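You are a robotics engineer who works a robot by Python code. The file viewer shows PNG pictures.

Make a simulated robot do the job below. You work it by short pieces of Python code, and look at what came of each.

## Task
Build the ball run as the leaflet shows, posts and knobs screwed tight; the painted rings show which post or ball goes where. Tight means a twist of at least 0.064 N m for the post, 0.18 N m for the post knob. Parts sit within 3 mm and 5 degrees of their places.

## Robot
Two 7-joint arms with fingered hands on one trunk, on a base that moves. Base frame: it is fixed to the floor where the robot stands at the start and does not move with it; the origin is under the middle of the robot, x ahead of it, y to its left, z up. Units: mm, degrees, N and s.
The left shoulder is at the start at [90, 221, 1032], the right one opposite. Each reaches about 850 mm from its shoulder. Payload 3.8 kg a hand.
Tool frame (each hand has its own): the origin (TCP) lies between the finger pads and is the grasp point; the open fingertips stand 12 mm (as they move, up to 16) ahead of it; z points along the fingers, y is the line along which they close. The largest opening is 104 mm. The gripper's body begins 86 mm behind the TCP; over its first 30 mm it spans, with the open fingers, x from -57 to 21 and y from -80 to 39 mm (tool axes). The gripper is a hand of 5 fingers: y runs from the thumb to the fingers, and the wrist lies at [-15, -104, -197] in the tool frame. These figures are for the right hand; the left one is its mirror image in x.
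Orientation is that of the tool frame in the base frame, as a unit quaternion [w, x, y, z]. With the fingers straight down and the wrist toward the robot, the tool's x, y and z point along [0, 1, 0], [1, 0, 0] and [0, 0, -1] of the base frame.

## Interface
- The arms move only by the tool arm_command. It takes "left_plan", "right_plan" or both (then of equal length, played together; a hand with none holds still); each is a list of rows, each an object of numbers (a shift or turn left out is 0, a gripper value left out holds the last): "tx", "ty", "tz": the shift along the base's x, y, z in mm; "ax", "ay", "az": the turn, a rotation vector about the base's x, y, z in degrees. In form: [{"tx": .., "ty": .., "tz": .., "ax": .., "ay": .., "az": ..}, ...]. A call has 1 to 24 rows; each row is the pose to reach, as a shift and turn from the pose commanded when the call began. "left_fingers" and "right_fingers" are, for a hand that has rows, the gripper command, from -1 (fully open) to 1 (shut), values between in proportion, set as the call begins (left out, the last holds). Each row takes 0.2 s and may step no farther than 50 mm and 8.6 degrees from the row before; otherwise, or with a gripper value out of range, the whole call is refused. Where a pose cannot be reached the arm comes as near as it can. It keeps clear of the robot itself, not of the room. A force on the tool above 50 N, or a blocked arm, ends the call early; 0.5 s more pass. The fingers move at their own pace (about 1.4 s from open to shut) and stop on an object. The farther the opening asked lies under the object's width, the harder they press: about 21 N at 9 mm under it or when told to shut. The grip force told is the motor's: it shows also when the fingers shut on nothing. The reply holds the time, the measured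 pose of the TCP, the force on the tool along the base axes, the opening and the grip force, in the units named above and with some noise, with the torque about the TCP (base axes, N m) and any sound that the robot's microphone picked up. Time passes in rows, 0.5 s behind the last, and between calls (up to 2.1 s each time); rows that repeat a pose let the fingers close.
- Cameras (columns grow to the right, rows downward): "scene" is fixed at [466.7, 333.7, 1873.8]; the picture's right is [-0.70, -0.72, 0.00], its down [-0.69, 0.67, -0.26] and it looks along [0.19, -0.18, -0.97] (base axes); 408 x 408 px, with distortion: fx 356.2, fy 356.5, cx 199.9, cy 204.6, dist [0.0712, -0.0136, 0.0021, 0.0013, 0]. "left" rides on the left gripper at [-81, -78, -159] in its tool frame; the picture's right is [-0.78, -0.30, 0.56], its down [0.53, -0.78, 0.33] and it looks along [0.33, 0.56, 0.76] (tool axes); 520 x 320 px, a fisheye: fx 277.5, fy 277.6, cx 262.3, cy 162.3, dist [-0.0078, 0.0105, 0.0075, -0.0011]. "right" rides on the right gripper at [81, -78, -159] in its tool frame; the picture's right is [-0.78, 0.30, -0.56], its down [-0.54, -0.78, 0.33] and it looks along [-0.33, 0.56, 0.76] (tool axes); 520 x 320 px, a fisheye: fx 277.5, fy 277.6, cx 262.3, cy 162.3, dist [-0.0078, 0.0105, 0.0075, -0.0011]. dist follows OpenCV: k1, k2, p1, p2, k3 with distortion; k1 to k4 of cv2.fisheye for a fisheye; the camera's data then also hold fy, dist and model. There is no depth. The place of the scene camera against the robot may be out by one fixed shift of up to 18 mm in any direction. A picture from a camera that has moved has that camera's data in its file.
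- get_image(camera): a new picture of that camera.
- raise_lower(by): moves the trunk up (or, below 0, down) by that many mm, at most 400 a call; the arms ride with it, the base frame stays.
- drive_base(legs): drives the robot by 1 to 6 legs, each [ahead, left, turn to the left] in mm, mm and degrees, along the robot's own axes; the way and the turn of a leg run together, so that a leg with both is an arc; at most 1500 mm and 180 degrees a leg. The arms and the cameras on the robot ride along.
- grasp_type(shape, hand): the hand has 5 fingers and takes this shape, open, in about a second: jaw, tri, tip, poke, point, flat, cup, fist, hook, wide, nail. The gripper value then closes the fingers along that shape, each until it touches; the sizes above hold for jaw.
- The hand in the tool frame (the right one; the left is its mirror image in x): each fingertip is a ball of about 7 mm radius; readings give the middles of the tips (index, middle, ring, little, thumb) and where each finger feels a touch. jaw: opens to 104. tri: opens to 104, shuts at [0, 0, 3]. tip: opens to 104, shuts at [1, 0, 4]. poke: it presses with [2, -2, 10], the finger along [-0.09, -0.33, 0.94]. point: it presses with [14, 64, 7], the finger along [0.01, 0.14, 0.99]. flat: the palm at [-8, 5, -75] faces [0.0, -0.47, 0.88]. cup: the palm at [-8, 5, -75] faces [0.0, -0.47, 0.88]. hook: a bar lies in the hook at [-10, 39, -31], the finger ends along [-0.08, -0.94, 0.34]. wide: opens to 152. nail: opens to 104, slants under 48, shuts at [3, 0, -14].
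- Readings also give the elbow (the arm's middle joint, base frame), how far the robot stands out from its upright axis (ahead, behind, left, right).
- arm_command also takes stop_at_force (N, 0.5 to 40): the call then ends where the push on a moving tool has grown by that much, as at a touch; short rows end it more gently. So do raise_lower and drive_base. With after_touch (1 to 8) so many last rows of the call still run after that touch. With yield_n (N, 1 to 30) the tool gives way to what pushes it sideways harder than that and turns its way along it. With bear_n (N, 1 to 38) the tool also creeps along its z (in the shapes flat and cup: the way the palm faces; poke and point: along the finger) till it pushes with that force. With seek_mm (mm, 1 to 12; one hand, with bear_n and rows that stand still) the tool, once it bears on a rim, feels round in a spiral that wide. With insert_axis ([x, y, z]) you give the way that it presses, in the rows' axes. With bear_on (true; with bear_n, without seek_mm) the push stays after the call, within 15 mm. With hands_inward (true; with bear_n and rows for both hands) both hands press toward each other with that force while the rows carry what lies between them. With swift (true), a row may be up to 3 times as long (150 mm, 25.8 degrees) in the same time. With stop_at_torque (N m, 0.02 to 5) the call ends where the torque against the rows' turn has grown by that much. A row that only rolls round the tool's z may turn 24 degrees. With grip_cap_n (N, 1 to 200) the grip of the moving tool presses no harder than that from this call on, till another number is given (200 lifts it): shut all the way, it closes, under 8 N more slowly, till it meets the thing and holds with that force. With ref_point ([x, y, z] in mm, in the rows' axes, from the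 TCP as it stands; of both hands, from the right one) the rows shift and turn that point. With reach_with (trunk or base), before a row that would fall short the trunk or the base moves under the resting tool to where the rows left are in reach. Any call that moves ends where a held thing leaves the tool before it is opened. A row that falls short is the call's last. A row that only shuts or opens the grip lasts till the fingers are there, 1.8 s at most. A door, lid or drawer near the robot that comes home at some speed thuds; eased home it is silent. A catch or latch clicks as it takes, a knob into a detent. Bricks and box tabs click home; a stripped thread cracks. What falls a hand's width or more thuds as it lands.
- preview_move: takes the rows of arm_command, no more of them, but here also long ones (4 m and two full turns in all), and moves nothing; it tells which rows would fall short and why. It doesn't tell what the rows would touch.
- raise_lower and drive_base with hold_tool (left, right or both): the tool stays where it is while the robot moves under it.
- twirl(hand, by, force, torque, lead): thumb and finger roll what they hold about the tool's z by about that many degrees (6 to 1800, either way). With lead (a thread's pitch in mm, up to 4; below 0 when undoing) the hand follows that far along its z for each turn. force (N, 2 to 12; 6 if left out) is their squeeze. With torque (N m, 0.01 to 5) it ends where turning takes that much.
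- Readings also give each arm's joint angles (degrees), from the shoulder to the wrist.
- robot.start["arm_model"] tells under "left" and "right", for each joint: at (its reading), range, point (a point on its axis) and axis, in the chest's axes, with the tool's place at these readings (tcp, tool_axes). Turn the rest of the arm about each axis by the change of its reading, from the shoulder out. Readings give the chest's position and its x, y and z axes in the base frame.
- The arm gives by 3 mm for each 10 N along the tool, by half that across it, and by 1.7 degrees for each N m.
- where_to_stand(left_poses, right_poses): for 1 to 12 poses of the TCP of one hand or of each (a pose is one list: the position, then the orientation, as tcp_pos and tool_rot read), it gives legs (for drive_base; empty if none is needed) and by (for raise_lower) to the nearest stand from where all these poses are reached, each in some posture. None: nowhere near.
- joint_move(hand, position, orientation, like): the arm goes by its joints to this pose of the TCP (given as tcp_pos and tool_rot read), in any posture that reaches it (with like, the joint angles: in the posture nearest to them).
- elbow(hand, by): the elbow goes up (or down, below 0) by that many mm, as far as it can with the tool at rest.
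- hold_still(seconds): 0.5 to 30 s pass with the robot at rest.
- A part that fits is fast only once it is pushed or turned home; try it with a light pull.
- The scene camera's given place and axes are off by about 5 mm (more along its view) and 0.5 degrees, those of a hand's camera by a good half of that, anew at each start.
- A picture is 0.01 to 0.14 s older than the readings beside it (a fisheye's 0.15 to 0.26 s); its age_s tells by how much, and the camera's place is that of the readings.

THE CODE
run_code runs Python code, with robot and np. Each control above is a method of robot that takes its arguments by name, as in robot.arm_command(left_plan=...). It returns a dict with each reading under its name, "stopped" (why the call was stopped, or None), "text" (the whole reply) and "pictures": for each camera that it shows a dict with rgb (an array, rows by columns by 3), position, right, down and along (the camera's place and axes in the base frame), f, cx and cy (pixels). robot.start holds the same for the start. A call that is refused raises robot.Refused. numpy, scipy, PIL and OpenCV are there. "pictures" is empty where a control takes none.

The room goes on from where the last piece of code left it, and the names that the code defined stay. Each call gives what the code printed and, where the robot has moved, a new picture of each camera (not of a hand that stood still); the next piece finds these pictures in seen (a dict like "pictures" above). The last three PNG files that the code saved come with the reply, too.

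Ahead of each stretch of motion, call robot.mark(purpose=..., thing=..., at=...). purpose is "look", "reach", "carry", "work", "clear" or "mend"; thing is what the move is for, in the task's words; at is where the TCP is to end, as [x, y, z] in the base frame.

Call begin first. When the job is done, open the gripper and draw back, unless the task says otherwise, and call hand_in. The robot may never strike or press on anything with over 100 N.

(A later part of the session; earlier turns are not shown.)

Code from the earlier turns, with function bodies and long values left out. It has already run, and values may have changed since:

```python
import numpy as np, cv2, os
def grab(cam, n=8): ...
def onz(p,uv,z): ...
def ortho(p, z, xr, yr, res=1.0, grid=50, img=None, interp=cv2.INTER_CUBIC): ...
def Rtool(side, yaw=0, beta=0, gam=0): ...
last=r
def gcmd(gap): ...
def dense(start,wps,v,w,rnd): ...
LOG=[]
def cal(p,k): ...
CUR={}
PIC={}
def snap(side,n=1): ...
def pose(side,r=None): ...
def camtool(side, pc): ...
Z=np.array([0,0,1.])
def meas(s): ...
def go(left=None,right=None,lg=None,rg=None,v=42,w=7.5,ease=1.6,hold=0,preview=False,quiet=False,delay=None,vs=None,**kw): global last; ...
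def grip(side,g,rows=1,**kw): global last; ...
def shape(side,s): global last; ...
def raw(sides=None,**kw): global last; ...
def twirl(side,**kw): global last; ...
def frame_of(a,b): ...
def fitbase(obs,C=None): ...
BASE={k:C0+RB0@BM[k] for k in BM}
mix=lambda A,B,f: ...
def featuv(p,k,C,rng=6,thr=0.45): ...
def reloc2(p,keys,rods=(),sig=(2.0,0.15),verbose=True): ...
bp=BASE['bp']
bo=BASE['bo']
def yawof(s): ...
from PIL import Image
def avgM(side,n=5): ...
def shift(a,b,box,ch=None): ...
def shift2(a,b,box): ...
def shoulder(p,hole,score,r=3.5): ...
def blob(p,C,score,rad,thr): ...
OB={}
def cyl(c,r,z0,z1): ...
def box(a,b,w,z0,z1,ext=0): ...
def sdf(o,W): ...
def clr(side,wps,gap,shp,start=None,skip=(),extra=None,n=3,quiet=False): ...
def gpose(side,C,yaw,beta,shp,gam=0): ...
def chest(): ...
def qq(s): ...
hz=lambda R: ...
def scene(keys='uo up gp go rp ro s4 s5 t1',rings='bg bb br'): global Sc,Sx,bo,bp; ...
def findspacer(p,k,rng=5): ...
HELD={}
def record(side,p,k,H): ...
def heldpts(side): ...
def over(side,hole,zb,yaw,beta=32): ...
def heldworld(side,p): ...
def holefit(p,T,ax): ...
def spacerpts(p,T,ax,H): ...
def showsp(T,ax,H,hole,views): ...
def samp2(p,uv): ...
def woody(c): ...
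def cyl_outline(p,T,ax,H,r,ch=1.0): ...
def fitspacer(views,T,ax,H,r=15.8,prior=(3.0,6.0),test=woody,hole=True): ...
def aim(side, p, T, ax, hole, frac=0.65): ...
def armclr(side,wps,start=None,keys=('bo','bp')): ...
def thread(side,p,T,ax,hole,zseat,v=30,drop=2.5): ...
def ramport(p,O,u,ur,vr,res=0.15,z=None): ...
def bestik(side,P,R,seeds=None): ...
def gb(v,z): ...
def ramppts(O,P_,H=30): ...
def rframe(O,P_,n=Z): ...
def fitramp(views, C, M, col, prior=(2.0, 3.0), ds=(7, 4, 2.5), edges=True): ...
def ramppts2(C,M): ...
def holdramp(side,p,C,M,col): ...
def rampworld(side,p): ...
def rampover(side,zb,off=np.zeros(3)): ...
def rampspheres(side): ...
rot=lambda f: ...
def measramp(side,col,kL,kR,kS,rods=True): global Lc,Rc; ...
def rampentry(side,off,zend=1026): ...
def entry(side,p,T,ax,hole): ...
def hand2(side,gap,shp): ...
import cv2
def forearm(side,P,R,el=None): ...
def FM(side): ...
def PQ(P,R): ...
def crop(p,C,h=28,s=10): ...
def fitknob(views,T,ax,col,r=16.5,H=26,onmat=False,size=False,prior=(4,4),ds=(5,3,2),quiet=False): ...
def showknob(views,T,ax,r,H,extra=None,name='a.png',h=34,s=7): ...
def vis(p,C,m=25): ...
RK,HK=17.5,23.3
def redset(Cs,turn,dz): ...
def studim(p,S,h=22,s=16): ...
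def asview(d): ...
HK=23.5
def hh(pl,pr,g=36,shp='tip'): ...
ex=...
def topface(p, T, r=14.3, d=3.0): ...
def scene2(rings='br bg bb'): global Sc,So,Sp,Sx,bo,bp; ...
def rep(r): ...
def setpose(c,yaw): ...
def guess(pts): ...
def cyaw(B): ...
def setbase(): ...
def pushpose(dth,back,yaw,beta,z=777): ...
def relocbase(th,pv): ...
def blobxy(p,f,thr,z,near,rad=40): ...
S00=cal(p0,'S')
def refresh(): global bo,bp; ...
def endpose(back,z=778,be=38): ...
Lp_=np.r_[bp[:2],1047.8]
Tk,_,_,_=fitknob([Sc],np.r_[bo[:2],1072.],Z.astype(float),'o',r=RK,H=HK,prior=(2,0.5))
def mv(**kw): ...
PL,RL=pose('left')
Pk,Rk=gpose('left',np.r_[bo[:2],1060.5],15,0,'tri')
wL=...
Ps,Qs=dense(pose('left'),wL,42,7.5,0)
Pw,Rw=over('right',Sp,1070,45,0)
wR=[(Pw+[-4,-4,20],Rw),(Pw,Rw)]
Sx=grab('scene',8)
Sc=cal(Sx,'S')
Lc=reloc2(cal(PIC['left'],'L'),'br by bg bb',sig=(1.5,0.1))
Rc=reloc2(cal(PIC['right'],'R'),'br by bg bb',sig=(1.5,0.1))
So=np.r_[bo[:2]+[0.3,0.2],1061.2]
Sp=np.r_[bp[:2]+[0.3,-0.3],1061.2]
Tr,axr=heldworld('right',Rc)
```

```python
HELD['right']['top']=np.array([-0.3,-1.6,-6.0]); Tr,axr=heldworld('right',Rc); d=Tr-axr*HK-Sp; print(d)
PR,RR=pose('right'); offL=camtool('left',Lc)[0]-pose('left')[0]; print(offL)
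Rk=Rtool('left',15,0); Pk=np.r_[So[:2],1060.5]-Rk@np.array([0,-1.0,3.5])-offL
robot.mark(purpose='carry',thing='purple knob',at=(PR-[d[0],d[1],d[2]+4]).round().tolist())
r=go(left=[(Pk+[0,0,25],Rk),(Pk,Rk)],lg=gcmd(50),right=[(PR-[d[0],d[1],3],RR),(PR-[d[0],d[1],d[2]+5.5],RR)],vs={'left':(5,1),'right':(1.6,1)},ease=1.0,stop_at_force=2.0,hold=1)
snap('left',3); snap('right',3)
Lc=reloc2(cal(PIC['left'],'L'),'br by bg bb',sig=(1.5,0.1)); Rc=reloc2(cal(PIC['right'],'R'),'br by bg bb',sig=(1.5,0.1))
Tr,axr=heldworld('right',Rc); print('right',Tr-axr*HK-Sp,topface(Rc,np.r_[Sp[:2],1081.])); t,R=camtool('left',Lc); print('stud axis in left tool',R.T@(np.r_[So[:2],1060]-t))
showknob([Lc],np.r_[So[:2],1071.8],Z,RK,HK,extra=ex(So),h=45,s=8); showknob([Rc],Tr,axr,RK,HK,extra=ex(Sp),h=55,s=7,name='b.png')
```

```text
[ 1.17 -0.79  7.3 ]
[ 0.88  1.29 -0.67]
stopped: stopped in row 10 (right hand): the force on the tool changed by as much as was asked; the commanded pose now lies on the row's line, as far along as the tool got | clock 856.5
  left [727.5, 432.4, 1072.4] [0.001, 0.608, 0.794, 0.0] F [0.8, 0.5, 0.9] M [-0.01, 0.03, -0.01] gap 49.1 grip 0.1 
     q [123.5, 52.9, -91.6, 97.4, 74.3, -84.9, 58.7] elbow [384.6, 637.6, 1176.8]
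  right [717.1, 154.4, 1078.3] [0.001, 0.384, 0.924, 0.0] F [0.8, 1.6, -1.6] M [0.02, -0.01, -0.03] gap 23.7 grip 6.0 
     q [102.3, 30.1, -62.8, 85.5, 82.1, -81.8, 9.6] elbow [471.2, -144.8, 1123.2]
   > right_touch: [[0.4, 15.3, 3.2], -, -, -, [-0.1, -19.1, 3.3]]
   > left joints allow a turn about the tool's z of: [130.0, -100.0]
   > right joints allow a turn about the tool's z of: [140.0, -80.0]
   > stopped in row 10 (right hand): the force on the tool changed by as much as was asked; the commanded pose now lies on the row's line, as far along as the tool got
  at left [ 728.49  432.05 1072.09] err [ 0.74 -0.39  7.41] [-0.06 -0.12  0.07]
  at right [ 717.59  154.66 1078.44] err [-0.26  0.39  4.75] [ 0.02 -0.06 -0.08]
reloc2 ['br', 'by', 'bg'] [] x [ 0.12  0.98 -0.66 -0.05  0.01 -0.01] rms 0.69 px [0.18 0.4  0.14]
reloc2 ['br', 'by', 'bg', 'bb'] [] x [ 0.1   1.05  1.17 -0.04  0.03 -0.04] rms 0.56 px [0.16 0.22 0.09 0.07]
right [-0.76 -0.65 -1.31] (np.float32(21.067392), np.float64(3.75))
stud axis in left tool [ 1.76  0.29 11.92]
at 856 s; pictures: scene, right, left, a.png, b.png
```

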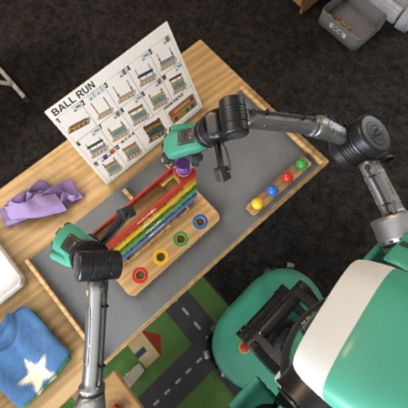

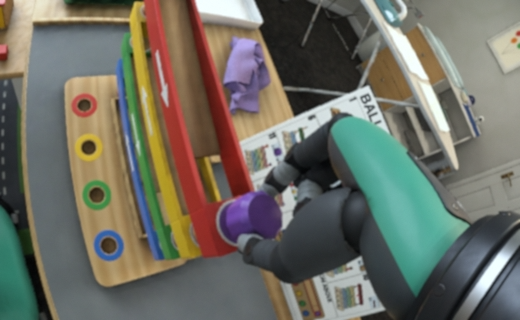

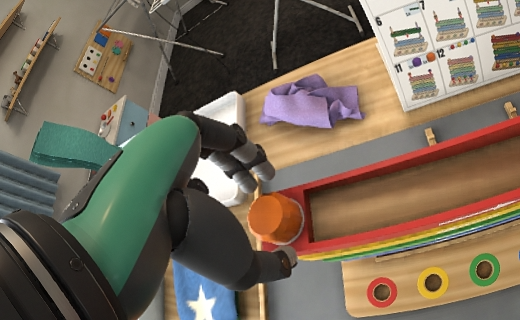

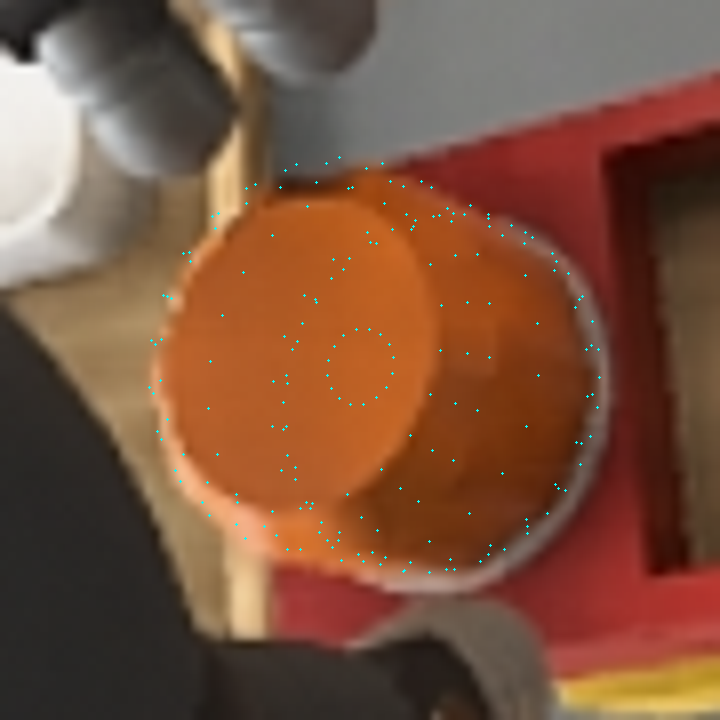

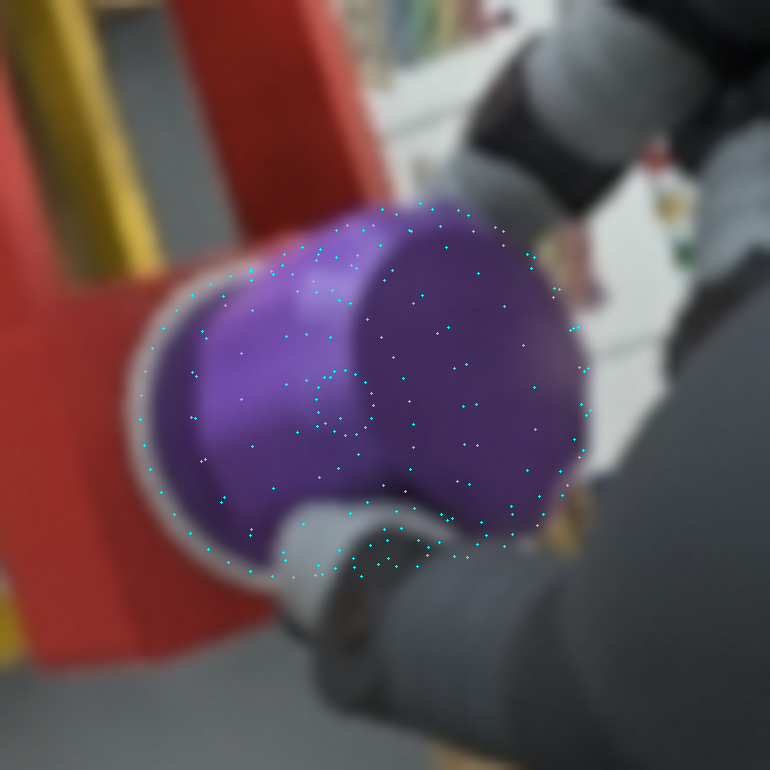

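```python
PR,RR=pose('right'); PL,RL=pose('left'); e=R.T@(np.r_[So[:2],1060]-t)
Pk=PL+RL@np.array([e[0]*0.7,e[1]+0.3,0]); Pk[2]=1064
r=go(left=[(Pk,Rk)],right=[(PR+[0.6,0.6,-0.8],RR),(PR+[0.7,0.7,-4.2],RR)],vs={'left':(2.5,1),'right':(1.2,1)},ease=1.0,stop_at_force=3.0,hold=2)
snap('left',3); snap('right',3)
Lc=reloc2(cal(PIC['left'],'L'),'br by bg bb',sig=(1.5,0.1)); Rc=reloc2(cal(PIC['right'],'R'),'br by bg bb',sig=(1.5,0.1))
Tr,axr=heldworld('right',Rc); print('right',Tr-axr*HK-Sp,topface(Rc,np.r_[Sp[:2],1081.])); t,R=camtool('left',Lc); print('stud axis in left tool',R.T@(np.r_[So[:2],1060]-t))
showknob([Lc],np.r_[So[:2],1071.8],Z,RK,HK,extra=ex(So),h=45,s=8); showknob([Rc],Tr,axr,RK,HK,extra=ex(Sp),h=55,s=7,name='b.png')
```

```text
stopped: stopped in row 6 (right hand): the force on the tool changed by as much as was asked; the commanded pose now lies on the row's line, as far along as the tool got | clock 858.3
  left [728.0, 431.1, 1063.7] [0.001, 0.608, 0.794, 0.0] F [0.5, 1.1, -0.4] M [-0.02, 0.0, 0.02] gap 49.1 grip 0.1 
     q [122.6, 53.2, -91.8, 98.0, 73.6, -84.1, 59.1] elbow [388.3, 641.7, 1172.2]
  right [717.8, 154.3, 1076.7] [0.001, 0.384, 0.924, 0.001] F [1.1, 0.0, 0.3] M [0.04, -0.06, -0.03] gap 23.8 grip 6.2 
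     q [101.9, 30.2, -62.8, 85.9, 81.9, -81.5, 9.7] elbow [473.4, -143.3, 1119.9]
   > right_touch: [[-1.1, 15.7, 3.8], -, -, -, [0.1, -18.5, 2.5]]
   > left joints allow a turn about the tool's z of: [130.0, -100.0]
   > right joints allow a turn about the tool's z of: [140.0, -80.0]
   > stopped in row 6 (right hand): the force on the tool changed by as much as was asked; the commanded pose now lies on the row's line, as far along as the tool got
  at left [ 727.57  431.44 1063.76] err [-1.17 -1.95 -0.24] [-0.1  -0.09  0.1 ]
  at right [ 717.54  154.01 1075.  ] err [-0.75 -1.35  0.76] [ 0.04 -0.05 -0.03]
reloc2 ['br', 'by', 'bg'] [] x [-0.39 -0.63  1.1   0.03 -0.02 -0.01] rms 0.72 px [0.19 0.45 0.12]
reloc2 ['br', 'by', 'bg', 'bb'] [] x [ 0.85 -0.84  0.27  0.05  0.02 -0.02] rms 0.44 px [0.05 0.21 0.06 0.1 ]
right [-0.92 -0.03 -4.22] (np.float32(21.065163), np.float64(0.25))
stud axis in left tool [ 1.3  -0.49  3.43]
at 858 s; pictures: scene, left, a.png, b.png
```

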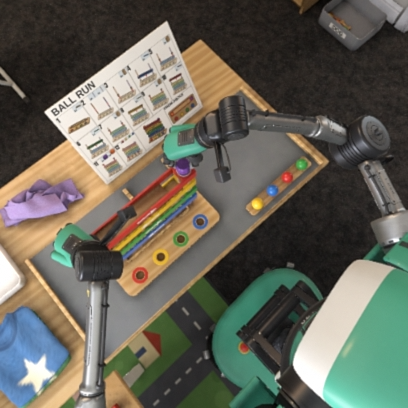

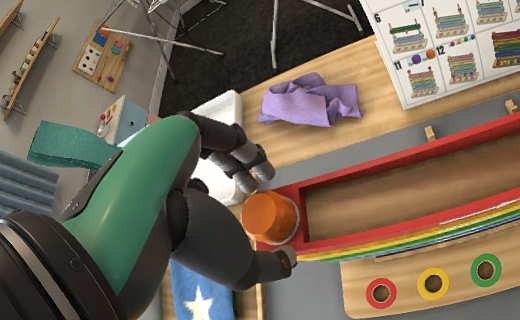

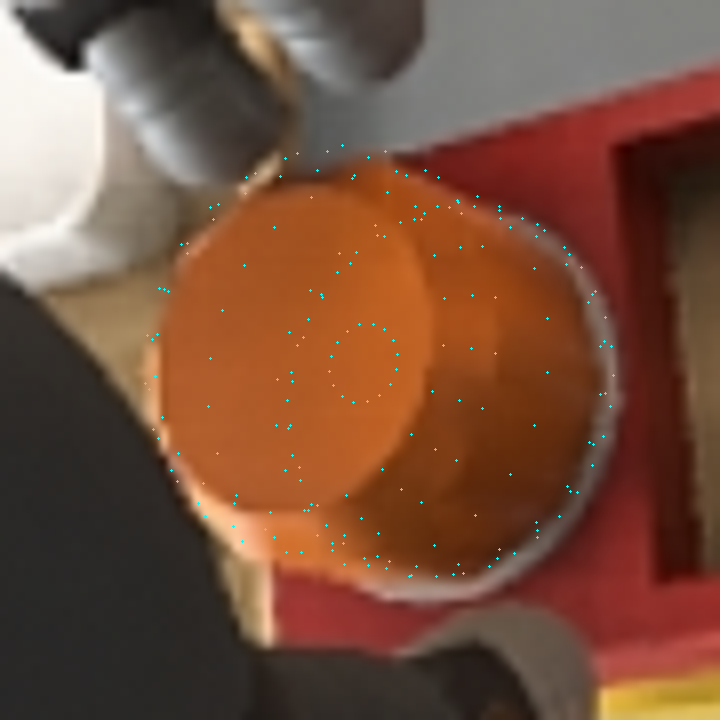

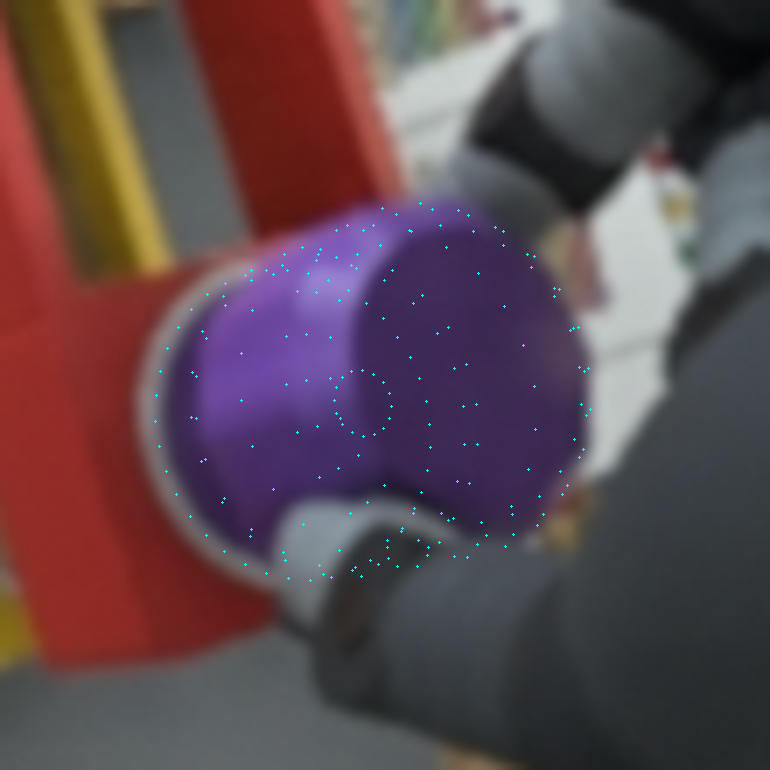

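```python
PL,RL=pose('left')
robot.mark(purpose='work',thing='orange knob',at=PL.round().tolist())
dlt=RL@np.array([0.8,-1.3,0])
r=raw(left_plan=[dict(tx=float(dlt[0]),ty=float(dlt[1]),tz=-0.5)]*7,left_fingers=1.0); print(r.get('left_touch'),r['left_fingertips'],r.get('right_touch'))
```

```text
stopped: None | clock 860.1
  left [726.7, 432.4, 1064.2] [0.001, 0.608, 0.794, 0.0] F [1.0, 0.0, 1.2] M [0.02, 0.0, -0.01] gap 25.1 grip 20.9 
     q [122.6, 53.5, -91.8, 98.4, 73.5, -84.1, 59.3] elbow [386.1, 637.6, 1173.3]
   > left_mean force: [0.94, 0.4, 0.08]
   > left_touch: [[-6.8, 15.3, 4.2], [8.3, 16.5, 4.3], -, -, [0.2, -16.7, 3.0]]
   > right_mean force: [0.27, 0.52, 0.67]
   > right_touch: [[-0.1, 16.0, 4.2], -, -, -, [0.3, -18.2, 1.8]]
   > left joints allow a turn about the tool's z of: [130.0, -100.0]
  at left [ 726.95  431.71 1063.38]
[[-6.8, 15.3, 4.2], [8.3, 16.5, 4.3], None, None, [0.2, -16.7, 3.0]] [[-8.8, 19.0, 4.1], [9.1, 20.3, 3.5], [23.6, -6.9, -60.3], [35.4, -8.6, -66.3], [-1.5, -22.0, 3.7]] [[-0.1, 16.0, 4.2], None, None, None, [0.3, -18.2, 1.8]]
at 860 s; pictures: scene, left
```

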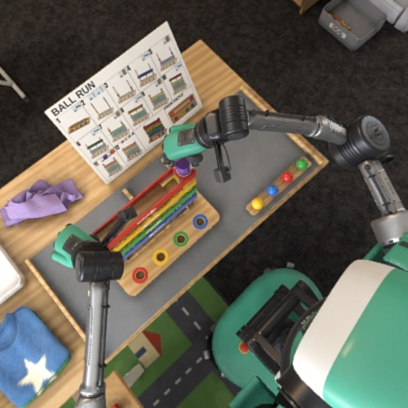

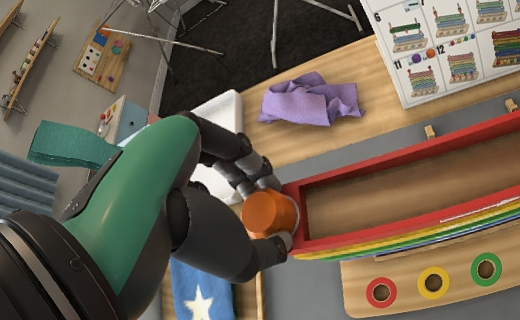

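```python
robot.mark(purpose='work',thing='purple knob',at=(pose('right')[0]-[0,0,8]).round().tolist())
r=twirl('right',by=880,lead=3,force=6,torque=0.06); rep(r); print(r.get('left_touch'),r['left_force'])
snap('right',3); Sx=grab('scene',8); Sc=cal(Sx,'S'); fitbase([(Sc,'br bg bb')]); refresh()
Sp=np.r_[bp[:2]+[0.3,-0.3],1061.2]; So=np.r_[bo[:2]+[0.0,-0.3],1061.2]
Rc=reloc2(cal(PIC['right'],'R'),'br by bg bb',sig=(1.5,0.1)); print(topface(Rc,np.r_[Sp[:2],1074.])); t,R=camtool('right',Rc); print('stud axis in right tool',R.T@(np.r_[Sp[:2],1060]-t),t)
showknob([Rc],np.r_[Sp[:2],1071.8],Z,RK,HK,extra=ex(Sp),h=55,s=7,name='b.png')
```

```text
stopped: the twist at the wrist rose to the torque asked for | clock 905.8
  right [718.4, 154.1, 1068.5] [0.001, 0.384, 0.924, 0.0] F [0.2, 0.2, 0.2] M [0.01, 0.03, -0.04] gap 31.6 grip 0.1 
     q [101.2, 30.6, -63.0, 86.5, 81.5, -81.0, 9.8] elbow [470.3, -144.1, 1113.6]
   > left_touch: [[-7.2, 13.4, 4.3], [8.4, 15.8, 4.4], -, -, [0.5, -18.3, 3.7]]
   > right_touch: [[4.3, 16.1, 5.3], -, -, -, [-3.4, -19.2, 2.9]]
   > fingers rolled: 878.0
   > strokes: 23
   > stopped: the twist at the wrist rose to the torque asked for
  moved [ 0.9   0.08 -6.91] [[5.6, 22.7, 5.3], [-7.4, -2.8, -51.9], [-25.1, -6.7, -59.6], [-35.4, -6.8, -64.8], [-5.6, -24.5, 3.6]]
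clock: 905.8
fingers rolled: 878.0
strokes: 23
stopped: the twist at the wrist rose to the torque asked for
[[-7.2, 13.4, 4.3], [8.4, 15.8, 4.4], None, None, [0.5, -18.3, 3.7]] [1.3, 0.2, 0.0]
   br [-0.41  0.01] 0.11 48
   bg [-0.12  0.04] 0.1 48
   bb [-0.37  0.09] 0.17 48
base moved [-0.31  0.08  0.02] rms 0.05 bo [727.   433.34 787.23] bp [717.9  153.54 787.25] yaw -1.86
reloc2 ['br', 'by', 'bg', 'bb'] [] x [-0.18  0.16  0.23  0.01 -0.01 -0.05] rms 0.44 px [0.09 0.24 0.07 0.09]
(np.float32(21.131172), np.float64(-1.5))
stud axis in right tool [-0.39 -0.79  7.48] [ 718.48  154.07 1067.48]
at 906 s; pictures: scene, right, b.png
```

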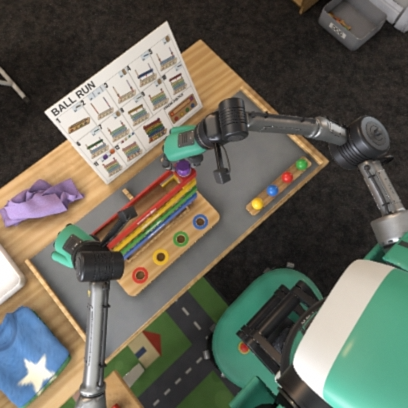

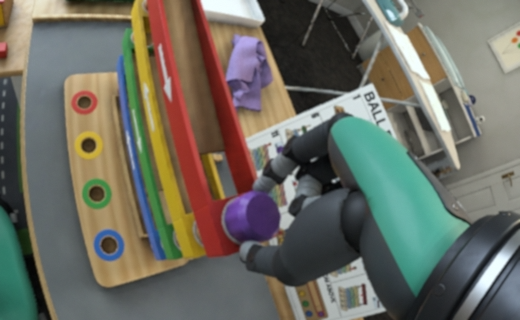

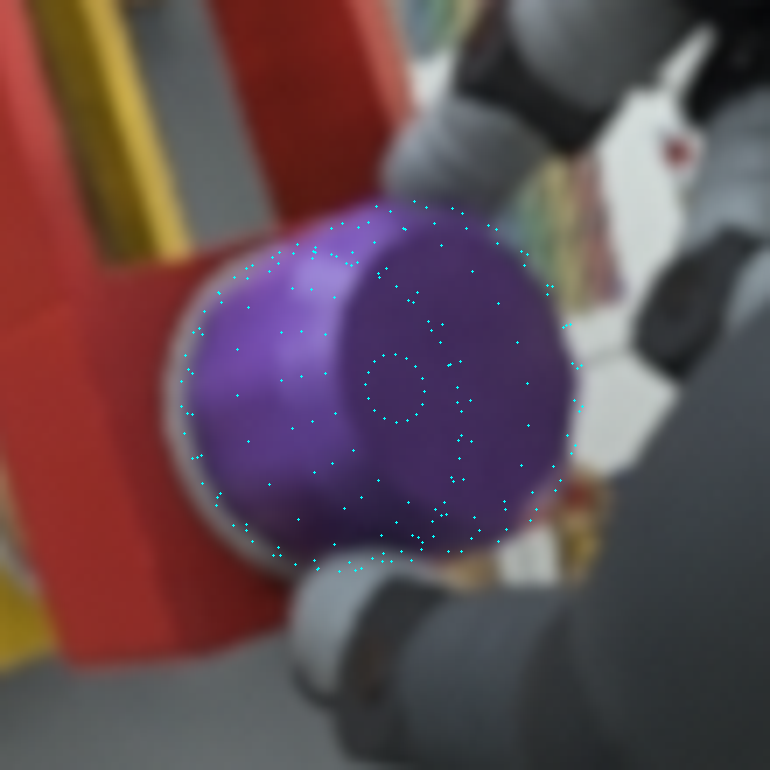

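```python
PR,RR=pose('right')
robot.mark(purpose='work',thing='purple knob',at=(PR-[0,0,3]).round().tolist())
dlt=RR@np.array([-0.4,0.2,0])
r=raw(right_plan=[dict(tx=0)]+[dict(tx=float(dlt[0]),ty=float(dlt[1]),tz=-3.0)]*2,right_fingers=gcmd(45),grip_cap_n=200)
if r['stopped']: raise RuntimeError(r['stopped'])
r=grip('right',1.0,rows=3); tt=r.get('right_touch')
if tt and tt[0] and tt[4]:
    print('centre',(np.array(tt[0])+tt[4])/2); M0=avgM('right',2)
```

```text
stopped: None | clock 907.6
  right [717.6, 153.8, 1064.1] [0.001, 0.384, 0.924, 0.0] F [0.5, 0.0, -0.3] M [-0.01, 0.01, -0.02] gap 44.2 grip 0.1 
     q [100.7, 30.7, -63.1, 86.9, 81.2, -80.7, 9.9] elbow [470.1, -146.2, 1113.3]
   > left_touch: [[-7.7, 13.9, 3.8], [7.9, 15.8, 5.2], -, -, [1.5, -18.0, 2.7]]
   > right joints allow a turn about the tool's z of: [140.0, -80.0]
  at right [ 718.11  154.38 1063.54]
stopped: None | clock 909.5
  right [717.4, 153.8, 1064.0] [0.001, 0.384, 0.924, 0.0] F [-1.7, -0.7, 0.0] M [0.01, 0.03, -0.04] gap 27.1 grip 20.8 
     q [100.7, 30.7, -63.1, 86.8, 81.2, -80.7, 9.9] elbow [470.1, -146.2, 1113.3]
   > left_mean force: [1.77, 0.09, 0.37]
   > left_touch: [[-7.2, 13.9, 4.1], [7.7, 15.3, 5.3], -, -, [-0.6, -18.1, 3.1]]
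   > right_mean force: [-0.86, -0.22, 0.0]
   > right_touch: [[0.3, 15.8, 4.1], -, -, -, [0.1, -19.1, 2.5]]
   > right joints allow a turn about the tool's z of: [140.0, -80.0]
   tips [[0.3, 19.6, 4.3], [-8.2, -4.7, -55.8], [-25.3, -5.7, -64.1], [-35.5, -7.2, -69.2], [-0.2, -23.2, 3.0]]
centre [ 0.2  -1.65  3.3 ]
Mz [-0.01 -0.04] mean [-0.015, 0.03, -0.025] F tool [ 0.02 -1.67  0.33] grip 21.0 gap 27.1 touch [[0.2, 16.1, 3.8], None, None, None, [0.2, -19.0, 3.2]] tips [[0.3, 19.6, 4.3], [-8.3, -2.8, -59.3], [-25.2, -5.7, -65.4], [-37.4, -5.4, -70.1], [-0.2, -23.2, 3.0]]
at 911 s; pictures: scene, right
```

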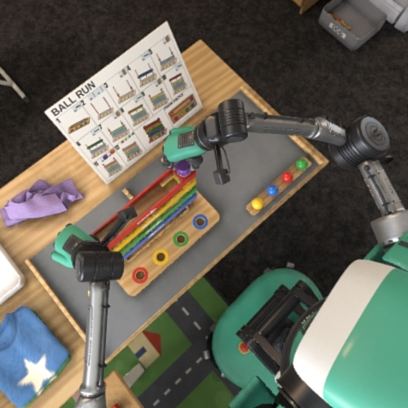

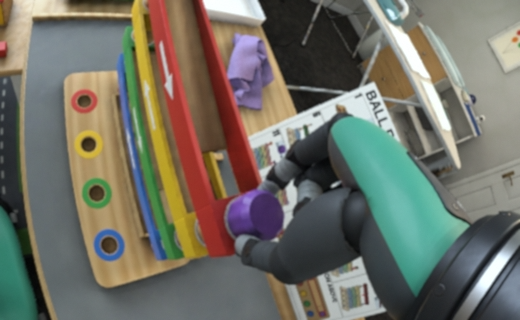

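```python
def tighten(side,deg,step,T):
    tt=last[side+'_touch']; pts=np.array([t for t in tt if t]); c=(pts[:-1].mean(0)+pts[-1])/2; c[1]+=(1.0 if len(pts)==3 else 0)
    R=pose(side)[1]; rp_=[float(x) for x in R@np.array([c[0],c[1],0])*[1,1,0]]; y0=yawof(side)
    r=raw(**{side+'_plan':[dict(az=-float(a),tz=-float(a)/360*1.5) for a in np.arange(step,deg+1e-6,step)]},stop_at_torque=T,ref_point=rp_)
    print('turned',round(yawof(side)-y0,1),r[side+'_fingertips'],r.get(side+'_touch')); rep(r); return r
r=tighten('right',72,3,0.23)
M1=avgM('right',3)
snap('right',3); Rc=cal(PIC['right'],'R'); Image.fromarray(crop(Rc,np.r_[Sp[:2],1060],55,7)[0]).save('b.png')
Sx=grab('scene',8); Sc=cal(Sx,'S'); fitbase([(Sc,'br bg bb')]); refresh()
```

```text
stopped: stopped in row 13 (right hand): the torque grew by the amount asked; the commanded pose is now the measured one | clock 915.5
  right [718.4, 153.2, 1063.8] [0.0, 0.655, 0.756, 0.003] F [-0.8, -2.6, -0.2] M [-0.03, 0.02, 0.22] gap 24.6 grip 21.0 
     q [104.6, 28.2, -69.2, 93.0, 63.9, -90.7, 51.8] elbow [474.1, -134.5, 1134.1]
   > left_touch: [[-7.3, 13.4, 4.5], [8.1, 16.0, 4.9], -, -, [0.4, -17.9, 3.2]]
   > right_touch: [[0.6, 16.2, 3.8], -, -, -, [1.1, -18.6, 3.0]]
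   > right joints allow a turn about the tool's z of: [100.0, -120.0]
   > stopped in row 13 (right hand): the torque grew by the amount asked; the commanded pose is now the measured one
  at right [ 718.96  153.13 1063.76]
turned -36.6 [[1.2, 19.3, 3.7], [-8.3, -2.8, -59.3], [-25.0, -3.9, -64.9], [-37.4, -5.4, -70.1], [0.6, -22.9, 2.8]] [[0.6, 16.2, 3.8], None, None, None, [1.1, -18.6, 3.0]]
clock: 915.5
right joints allow a turn about the tool's z of: [100.0, -120.0]
stopped in row 13 (right hand): the torque grew by the amount asked; the commanded pose is now the measured one
Mz [0.22 0.22 0.27] mean [-0.01, 0.0, 0.237] F tool [-1.42 -1.05  0.22] grip 20.9 gap 24.6 touch [[0.6, 15.6, 4.2], None, None, None, [0.5, -18.8, 2.3]] tips [[1.2, 19.3, 3.7], [-8.3, -2.8, -59.3], [-25.0, -3.9, -64.9], [-37.4, -5.4, -70.1], [0.6, -22.9, 2.8]]
   br [-0.07  0.  ] 0.19 48
   bg [0.11 0.03] 0.1 48
   bb [-0.08  0.07] 0.19 48
base moved [-0.02  0.04  0.01] rms 0.04 bo [726.97 433.39 787.23] bp [717.9  153.58 787.25] yaw -1.86
at 917 s; pictures: scene, right, b.png
```

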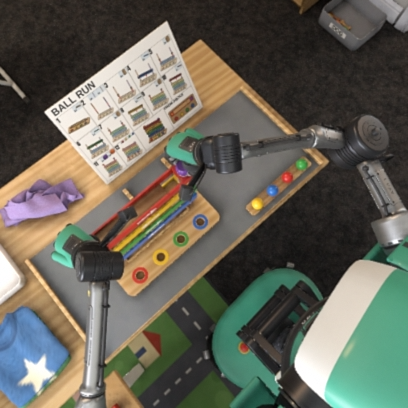

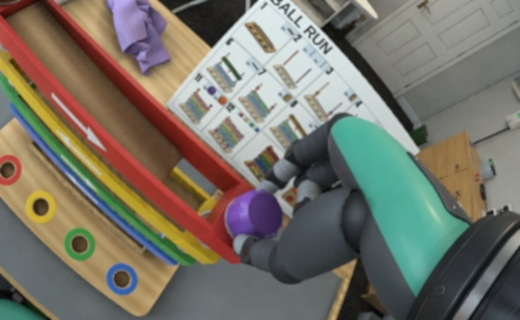

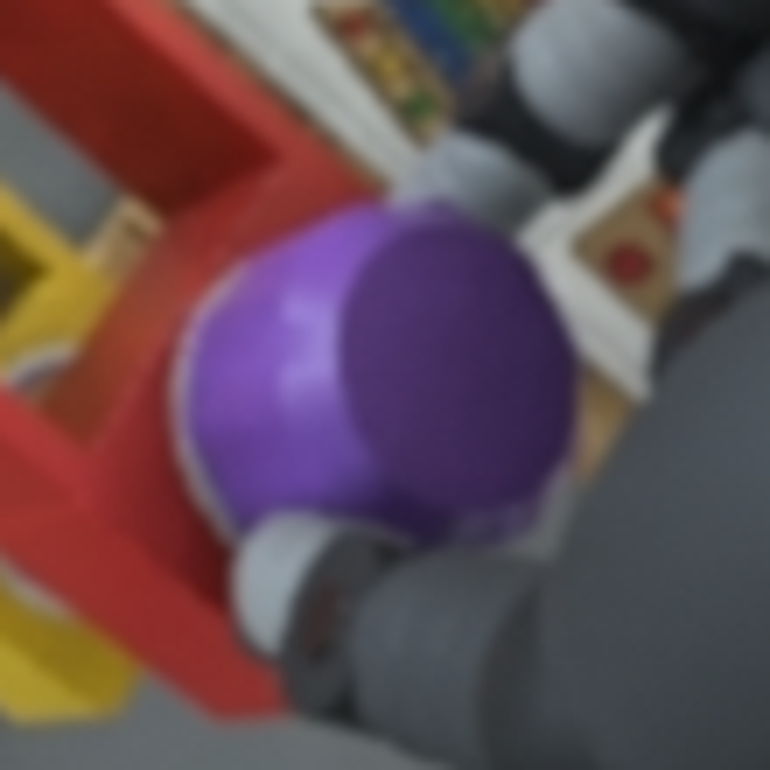

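```python
Mb=np.mean([r_['left_moment'][2] for r_ in LOG[-6:]]); print('baseline',Mb,[r_['left_moment'][2] for r_ in LOG[-6:]])
robot.mark(purpose='work',thing='orange knob',at=pose('left')[0].round().tolist())
r=tighten('left',72,3,float(np.clip(0.22-Mb,0.15,0.26)))
M1=avgM('left',3); print([r_['right_moment'][2] for r_ in LOG[-4:]])
Sx=grab('scene',8); Sc=cal(Sx,'S'); fitbase([(Sc,'br bg bb')]); refresh()
```

```text
baseline 0.02 [0.01, 0.04, 0.02, 0.03, 0.0, 0.02]
stopped: stopped in row 4 (left hand): the torque grew by the amount asked; the commanded pose is now the measured one | clock 918.5
  left [727.7, 432.8, 1064.7] [0.0, 0.669, 0.743, 0.002] F [0.2, 0.0, 0.9] M [0.0, -0.03, 0.2] gap 23.2 grip 21.4 
     q [120.8, 55.6, -90.3, 98.3, 75.9, -79.8, 49.4] elbow [380.6, 647.0, 1170.4]
   > left_touch: [[-7.9, 14.8, 2.8], [8.3, 15.4, 4.0], -, -, [-1.5, -17.9, 2.5]]
   > right_touch: [[0.0, 16.2, 4.3], -, -, -, [2.4, -17.9, 4.1]]
   > left joints allow a turn about the tool's z of: [120.0, -110.0]
   > stopped in row 4 (left hand): the torque grew by the amount asked; the commanded pose is now the measured one
  at left [ 727.48  433.19 1063.29]
turned -9.1 [[-9.2, 19.1, 4.0], [8.8, 19.3, 3.8], [25.2, -3.5, -65.9], [37.3, -5.3, -71.7], [-3.8, -22.1, 3.4]] [[-7.9, 14.8, 2.8], [8.3, 15.4, 4.0], None, None, [-1.5, -17.9, 2.5]]
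clock: 918.5
left joints allow a turn about the tool's z of: [120.0, -110.0]
stopped in row 4 (left hand): the torque grew by the amount asked; the commanded pose is now the measured one
Mz [0.25 0.24 0.23] mean [0.027, 0.013, 0.24] F tool [-0.92  0.75 -0.88] grip 21.2 gap 23.6 touch [[-6.9, 14.0, 3.7], [7.2, 15.2, 4.6], None, None, [-0.5, -17.8, 2.6]] tips [[-8.0, 18.4, 3.9], [8.8, 18.7, 4.7], [25.2, -3.5, -65.9], [37.3, -5.3, -71.7], [-2.3, -23.1, 3.2]]
[0.21, 0.08, 0.11, 0.07]
   br [-0.07 -0.06] 0.12 48
   bg [0.12 0.02] 0.1 48
   bb [-0.09  0.03] 0.15 48
base moved [-0.01  0.    0.  ] rms 0.04 bo [726.95 433.39 787.23] bp [717.89 153.58 787.25] yaw -1.85
at 920 s; pictures: scene, left
```

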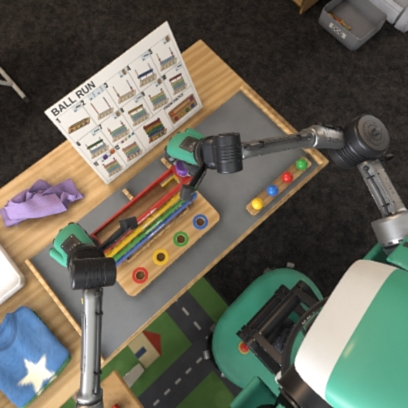

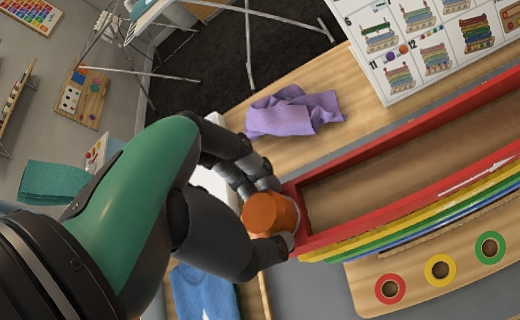

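```python
known=('left_','right_','chest','stands','robot','trunk','clock','left joints','right joints','fingers rolled','strokes','stopped')
for r_ in LOG:
    ex_=[l for l in r_['text'].split('\n') if l and not l.startswith(known)]
    if ex_ and r_['clock']>500: print(r_['clock'],ex_)
Mb=np.mean([r_['right_moment'][2] for r_ in LOG[-3:]]); print(Mb)
robot.mark(purpose='work',thing='purple knob',at=pose('right')[0].round().tolist())
r=tighten('right',24,2,float(np.clip(0.21-Mb,0.08,0.2)))
M1=avgM('right',3); print([r_['left_moment'][2] for r_ in LOG[-4:]])
```

```text
0.08666666666666667
stopped: stopped in row 4 (right hand): the torque grew by the amount asked; the commanded pose is now the measured one | clock 921.4
  right [718.3, 151.8, 1063.8] [0.001, 0.693, 0.721, 0.004] F [-0.1, -1.8, 0.1] M [0.02, -0.09, 0.08] gap 26.9 grip 20.7 
     q [105.2, 27.0, -70.0, 92.9, 61.7, -93.9, 57.8] elbow [476.0, -126.8, 1134.4]
   > left_touch: [[-6.7, 14.2, 4.6], [7.7, 15.3, 4.8], -, -, [0.6, -18.1, 4.0]]
   > right_touch: [[2.3, 16.3, 4.4], -, -, -, [2.4, -18.9, 3.2]]
   > right joints allow a turn about the tool's z of: [100.0, -120.0]
   > stopped in row 4 (right hand): the torque grew by the amount asked; the commanded pose is now the measured one
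  at right [ 718.27  151.83 1063.93]
turned -6.2 [[2.5, 20.2, 3.9], [-8.3, -2.8, -59.3], [-25.0, -3.9, -64.9], [-37.4, -5.4, -70.1], [1.7, -23.3, 3.6]] [[2.3, 16.3, 4.4], None, None, None, [2.4, -18.9, 3.2]]
clock: 921.4
right joints allow a turn about the tool's z of: [100.0, -120.0]
stopped in row 4 (right hand): the torque grew by the amount asked; the commanded pose is now the measured one
Mz [-0.05  0.04  0.07] mean [-0.02, -0.053, 0.02] F tool [-2.9  -0.58 -0.13] grip 20.5 gap 26.4 touch [[3.2, 16.1, 4.6], None, None, None, [1.8, -18.0, 2.4]] tips [[3.0, 19.8, 3.6], [-8.3, -2.8, -59.3], [-25.0, -3.9, -64.9], [-37.4, -5.4, -70.1], [2.2, -23.1, 2.9]]
[0.25, 0.26, 0.26, 0.25]
at 923 s; pictures: scene, right
```

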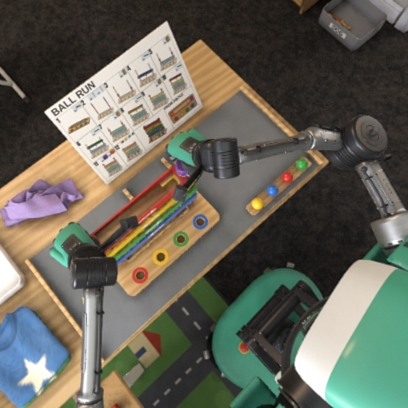

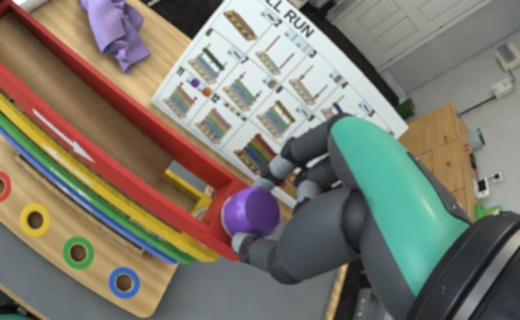

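```python
PR,RR=pose('right'); Rq=Rtool('right',30,0)
robot.mark(purpose='work',thing='purple knob',at=PR.round().tolist())
r=go(right=[(PR+[0,0,28],Rq)],rg=gcmd(56),v=14,w=7,delay={'right':3})
if r['stopped']: raise RuntimeError(r['stopped'])
shape('right','tri')
snap('right',3); Rc=reloc2(cal(PIC['right'],'R'),'br by bg bb',sig=(1.5,0.1)); offR=camtool('right',Rc)[0]-pose('right')[0]; print(offR,topface(Rc,np.r_[Sp[:2],1072.]))
Tq,_,_,_=fitknob([Rc],np.r_[Sp[:2],1071.8],Z.astype(float),'p',r=RK,H=HK,prior=(1.5,0.3))
showknob([Rc],np.r_[Sp[:2],1071.8],Z,RK,HK,extra=ex(Sp),h=55,s=7,name='b.png'); print([r_['left_moment'][2] for r_ in LOG[-3:]])
```

```text
stopped: None | clock 926.2
  right [718.2, 153.0, 1093.3] [0.0, 0.498, 0.867, 0.001] F [-0.1, -0.8, 0.7] M [0.02, 0.0, 0.02] gap 57.2 grip 0.0 
     q [103.8, 28.9, -63.0, 87.8, 74.2, -86.0, 26.0] elbow [471.6, -136.6, 1133.6]
   > left_touch: [[-7.4, 13.8, 4.0], [7.5, 15.2, 5.1], -, -, [1.2, -17.7, 3.5]]
   > right joints allow a turn about the tool's z of: [120.0, -90.0]
  at right [ 718.    151.72 1092.51] err [0.34 0.86 0.35] [0.04 0.   0.15]
shape right tri None [[7.8, 57.8, 2.6], [-9.6, 51.6, 3.6], [-24.4, -6.7, -54.6], [-36.5, -8.2, -61.6], [0.0, -59.5, 2.7]]
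reloc2 ['br', 'by', 'bg', 'bb'] [] x [-0.11 -1.05  0.34  0.03  0.    0.01] rms 0.53 px [0.11 0.27 0.12 0.05]
[ 0.9   1.08 -0.2 ] (np.float32(22.459219), np.float64(2.0))
knob top [ 716.89  154.19 1073.31] tilt [ 0.05 -0.07] bottom [ 716.87  154.22 1049.82] r 17.5 H 23.5 [32] rms 0.66
[0.25, 0.23, 0.23]
at 929 s; pictures: scene, right, b.png
```

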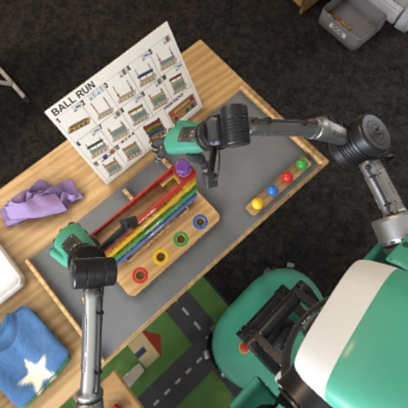

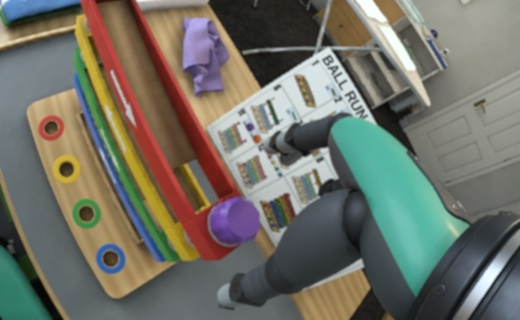

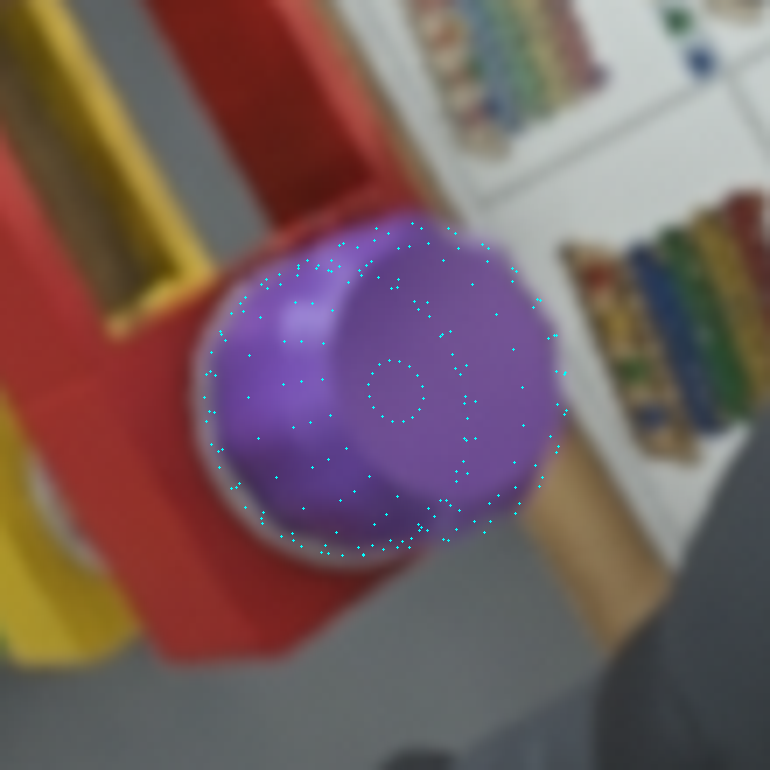

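```python
Pq=np.r_[Sp[:2]+[-0.2,0.4],1060.3]-Rq@np.array([0,0.2,3.5])-offR
r=mv(right=[(Pq+[0,0,20],Rq),(Pq,Rq)],rg=gcmd(50),v=9,hold=1,quiet=True)
r=grip('right',1.0,rows=3); tt=r.get('right_touch')
if tt and tt[0] and tt[1] and tt[4]:
    Mb=r['right_moment'][2]
    r=tighten('right',36,3,float(np.clip(0.21-0.6*Mb,0.17,0.24)))
    M1=avgM('right',4); print([r_['left_moment'][2] for r_ in LOG[-4:]])
Sx=grab('scene',8); Sc=cal(Sx,'S'); fitbase([(Sc,'br bg bb')]); refresh()
```

```text
stopped: None | clock 935.1
  right [715.3, 153.6, 1064.0] [-0.001, 0.499, 0.867, 0.001] F [1.9, -0.3, 0.4] M [0.03, -0.05, -0.03] gap 27.8 grip 14.6 
     q [101.8, 31.1, -65.3, 91.4, 73.3, -83.0, 27.9] elbow [469.6, -146.6, 1118.2]
   > left_mean force: [0.32, -2.04, 0.89]
   > left_touch: [[-6.1, 14.4, 3.6], [7.6, 14.8, 5.1], -, -, [1.1, -17.6, 3.6]]
   > right_mean force: [0.49, -0.13, 0.01]
   > right_touch: [[7.9, 17.0, 3.7], [-7.0, 17.1, 3.7], -, -, [0.7, -16.6, 2.9]]
   > right joints allow a turn about the tool's z of: [130.0, -100.0]
   tips [[9.3, 21.1, 3.7], [-9.0, 21.1, 3.8], [-25.3, -7.0, -63.2], [-36.2, -8.6, -68.3], [0.3, -21.9, 3.0]]
stopped: stopped in row 5 (right hand): the torque grew by the amount asked; the commanded pose is now the measured one | clock 936.8
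  right [716.2, 154.0, 1062.6] [0.001, 0.574, 0.819, 0.003] F [0.2, -0.1, 0.5] M [0.06, -0.07, 0.2] gap 24.9 grip 20.9 
     q [102.9, 30.1, -66.8, 93.2, 68.1, -86.3, 39.7] elbow [472.2, -142.8, 1123.8]
   > left_touch: [[-6.6, 14.5, 3.4], [8.5, 15.4, 4.1], -, -, [0.1, -18.4, 3.1]]
   > right_touch: [[7.7, 16.0, 3.2], [-7.3, 17.4, 3.7], -, -, [-0.6, -16.6, 2.1]]
   > right joints allow a turn about the tool's z of: [120.0, -110.0]
   > stopped in row 5 (right hand): the torque grew by the amount asked; the commanded pose is now the measured one
  at right [ 715.45  153.98 1062.5 ]
turned -10.1 [[9.8, 19.9, 4.0], [-9.7, 19.7, 3.3], [-25.0, -3.9, -64.6], [-36.8, -5.4, -70.9], [-2.9, -20.5, 1.6]] [[7.7, 16.0, 3.2], [-7.3, 17.4, 3.7], None, None, [-0.6, -16.6, 2.1]]
clock: 936.8
right joints allow a turn about the tool's z of: [120.0, -110.0]
stopped in row 5 (right hand): the torque grew by the amount asked; the commanded pose is now the measured one
Mz [0.27 0.3  0.34 0.3 ] mean [0.053, -0.042, 0.303] F tool [-0.76  0.89 -0.05] grip 21.1 gap 24.9 touch [[7.6, 17.0, 3.1], [-8.1, 16.0, 3.8], None, None, [0.4, -16.9, 2.5]] tips [[9.2, 19.8, 3.8], [-9.7, 19.7, 3.3], [-25.0, -3.9, -64.6], [-36.8, -5.4, -70.9], [-0.8, -22.6, 3.3]]
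[0.17, 0.19, 0.19, 0.21]
   br [-0.04  0.12] 0.19 48
   bg [0.09 0.21] 0.1 48
   bb [-0.08  0.2 ] 0.18 48
base moved [-0.01  0.17 -0.  ] rms 0.04 bo [726.95 433.56 787.23] bp [717.87 153.75 787.25] yaw -1.86
at 939 s; pictures: scene, right
```

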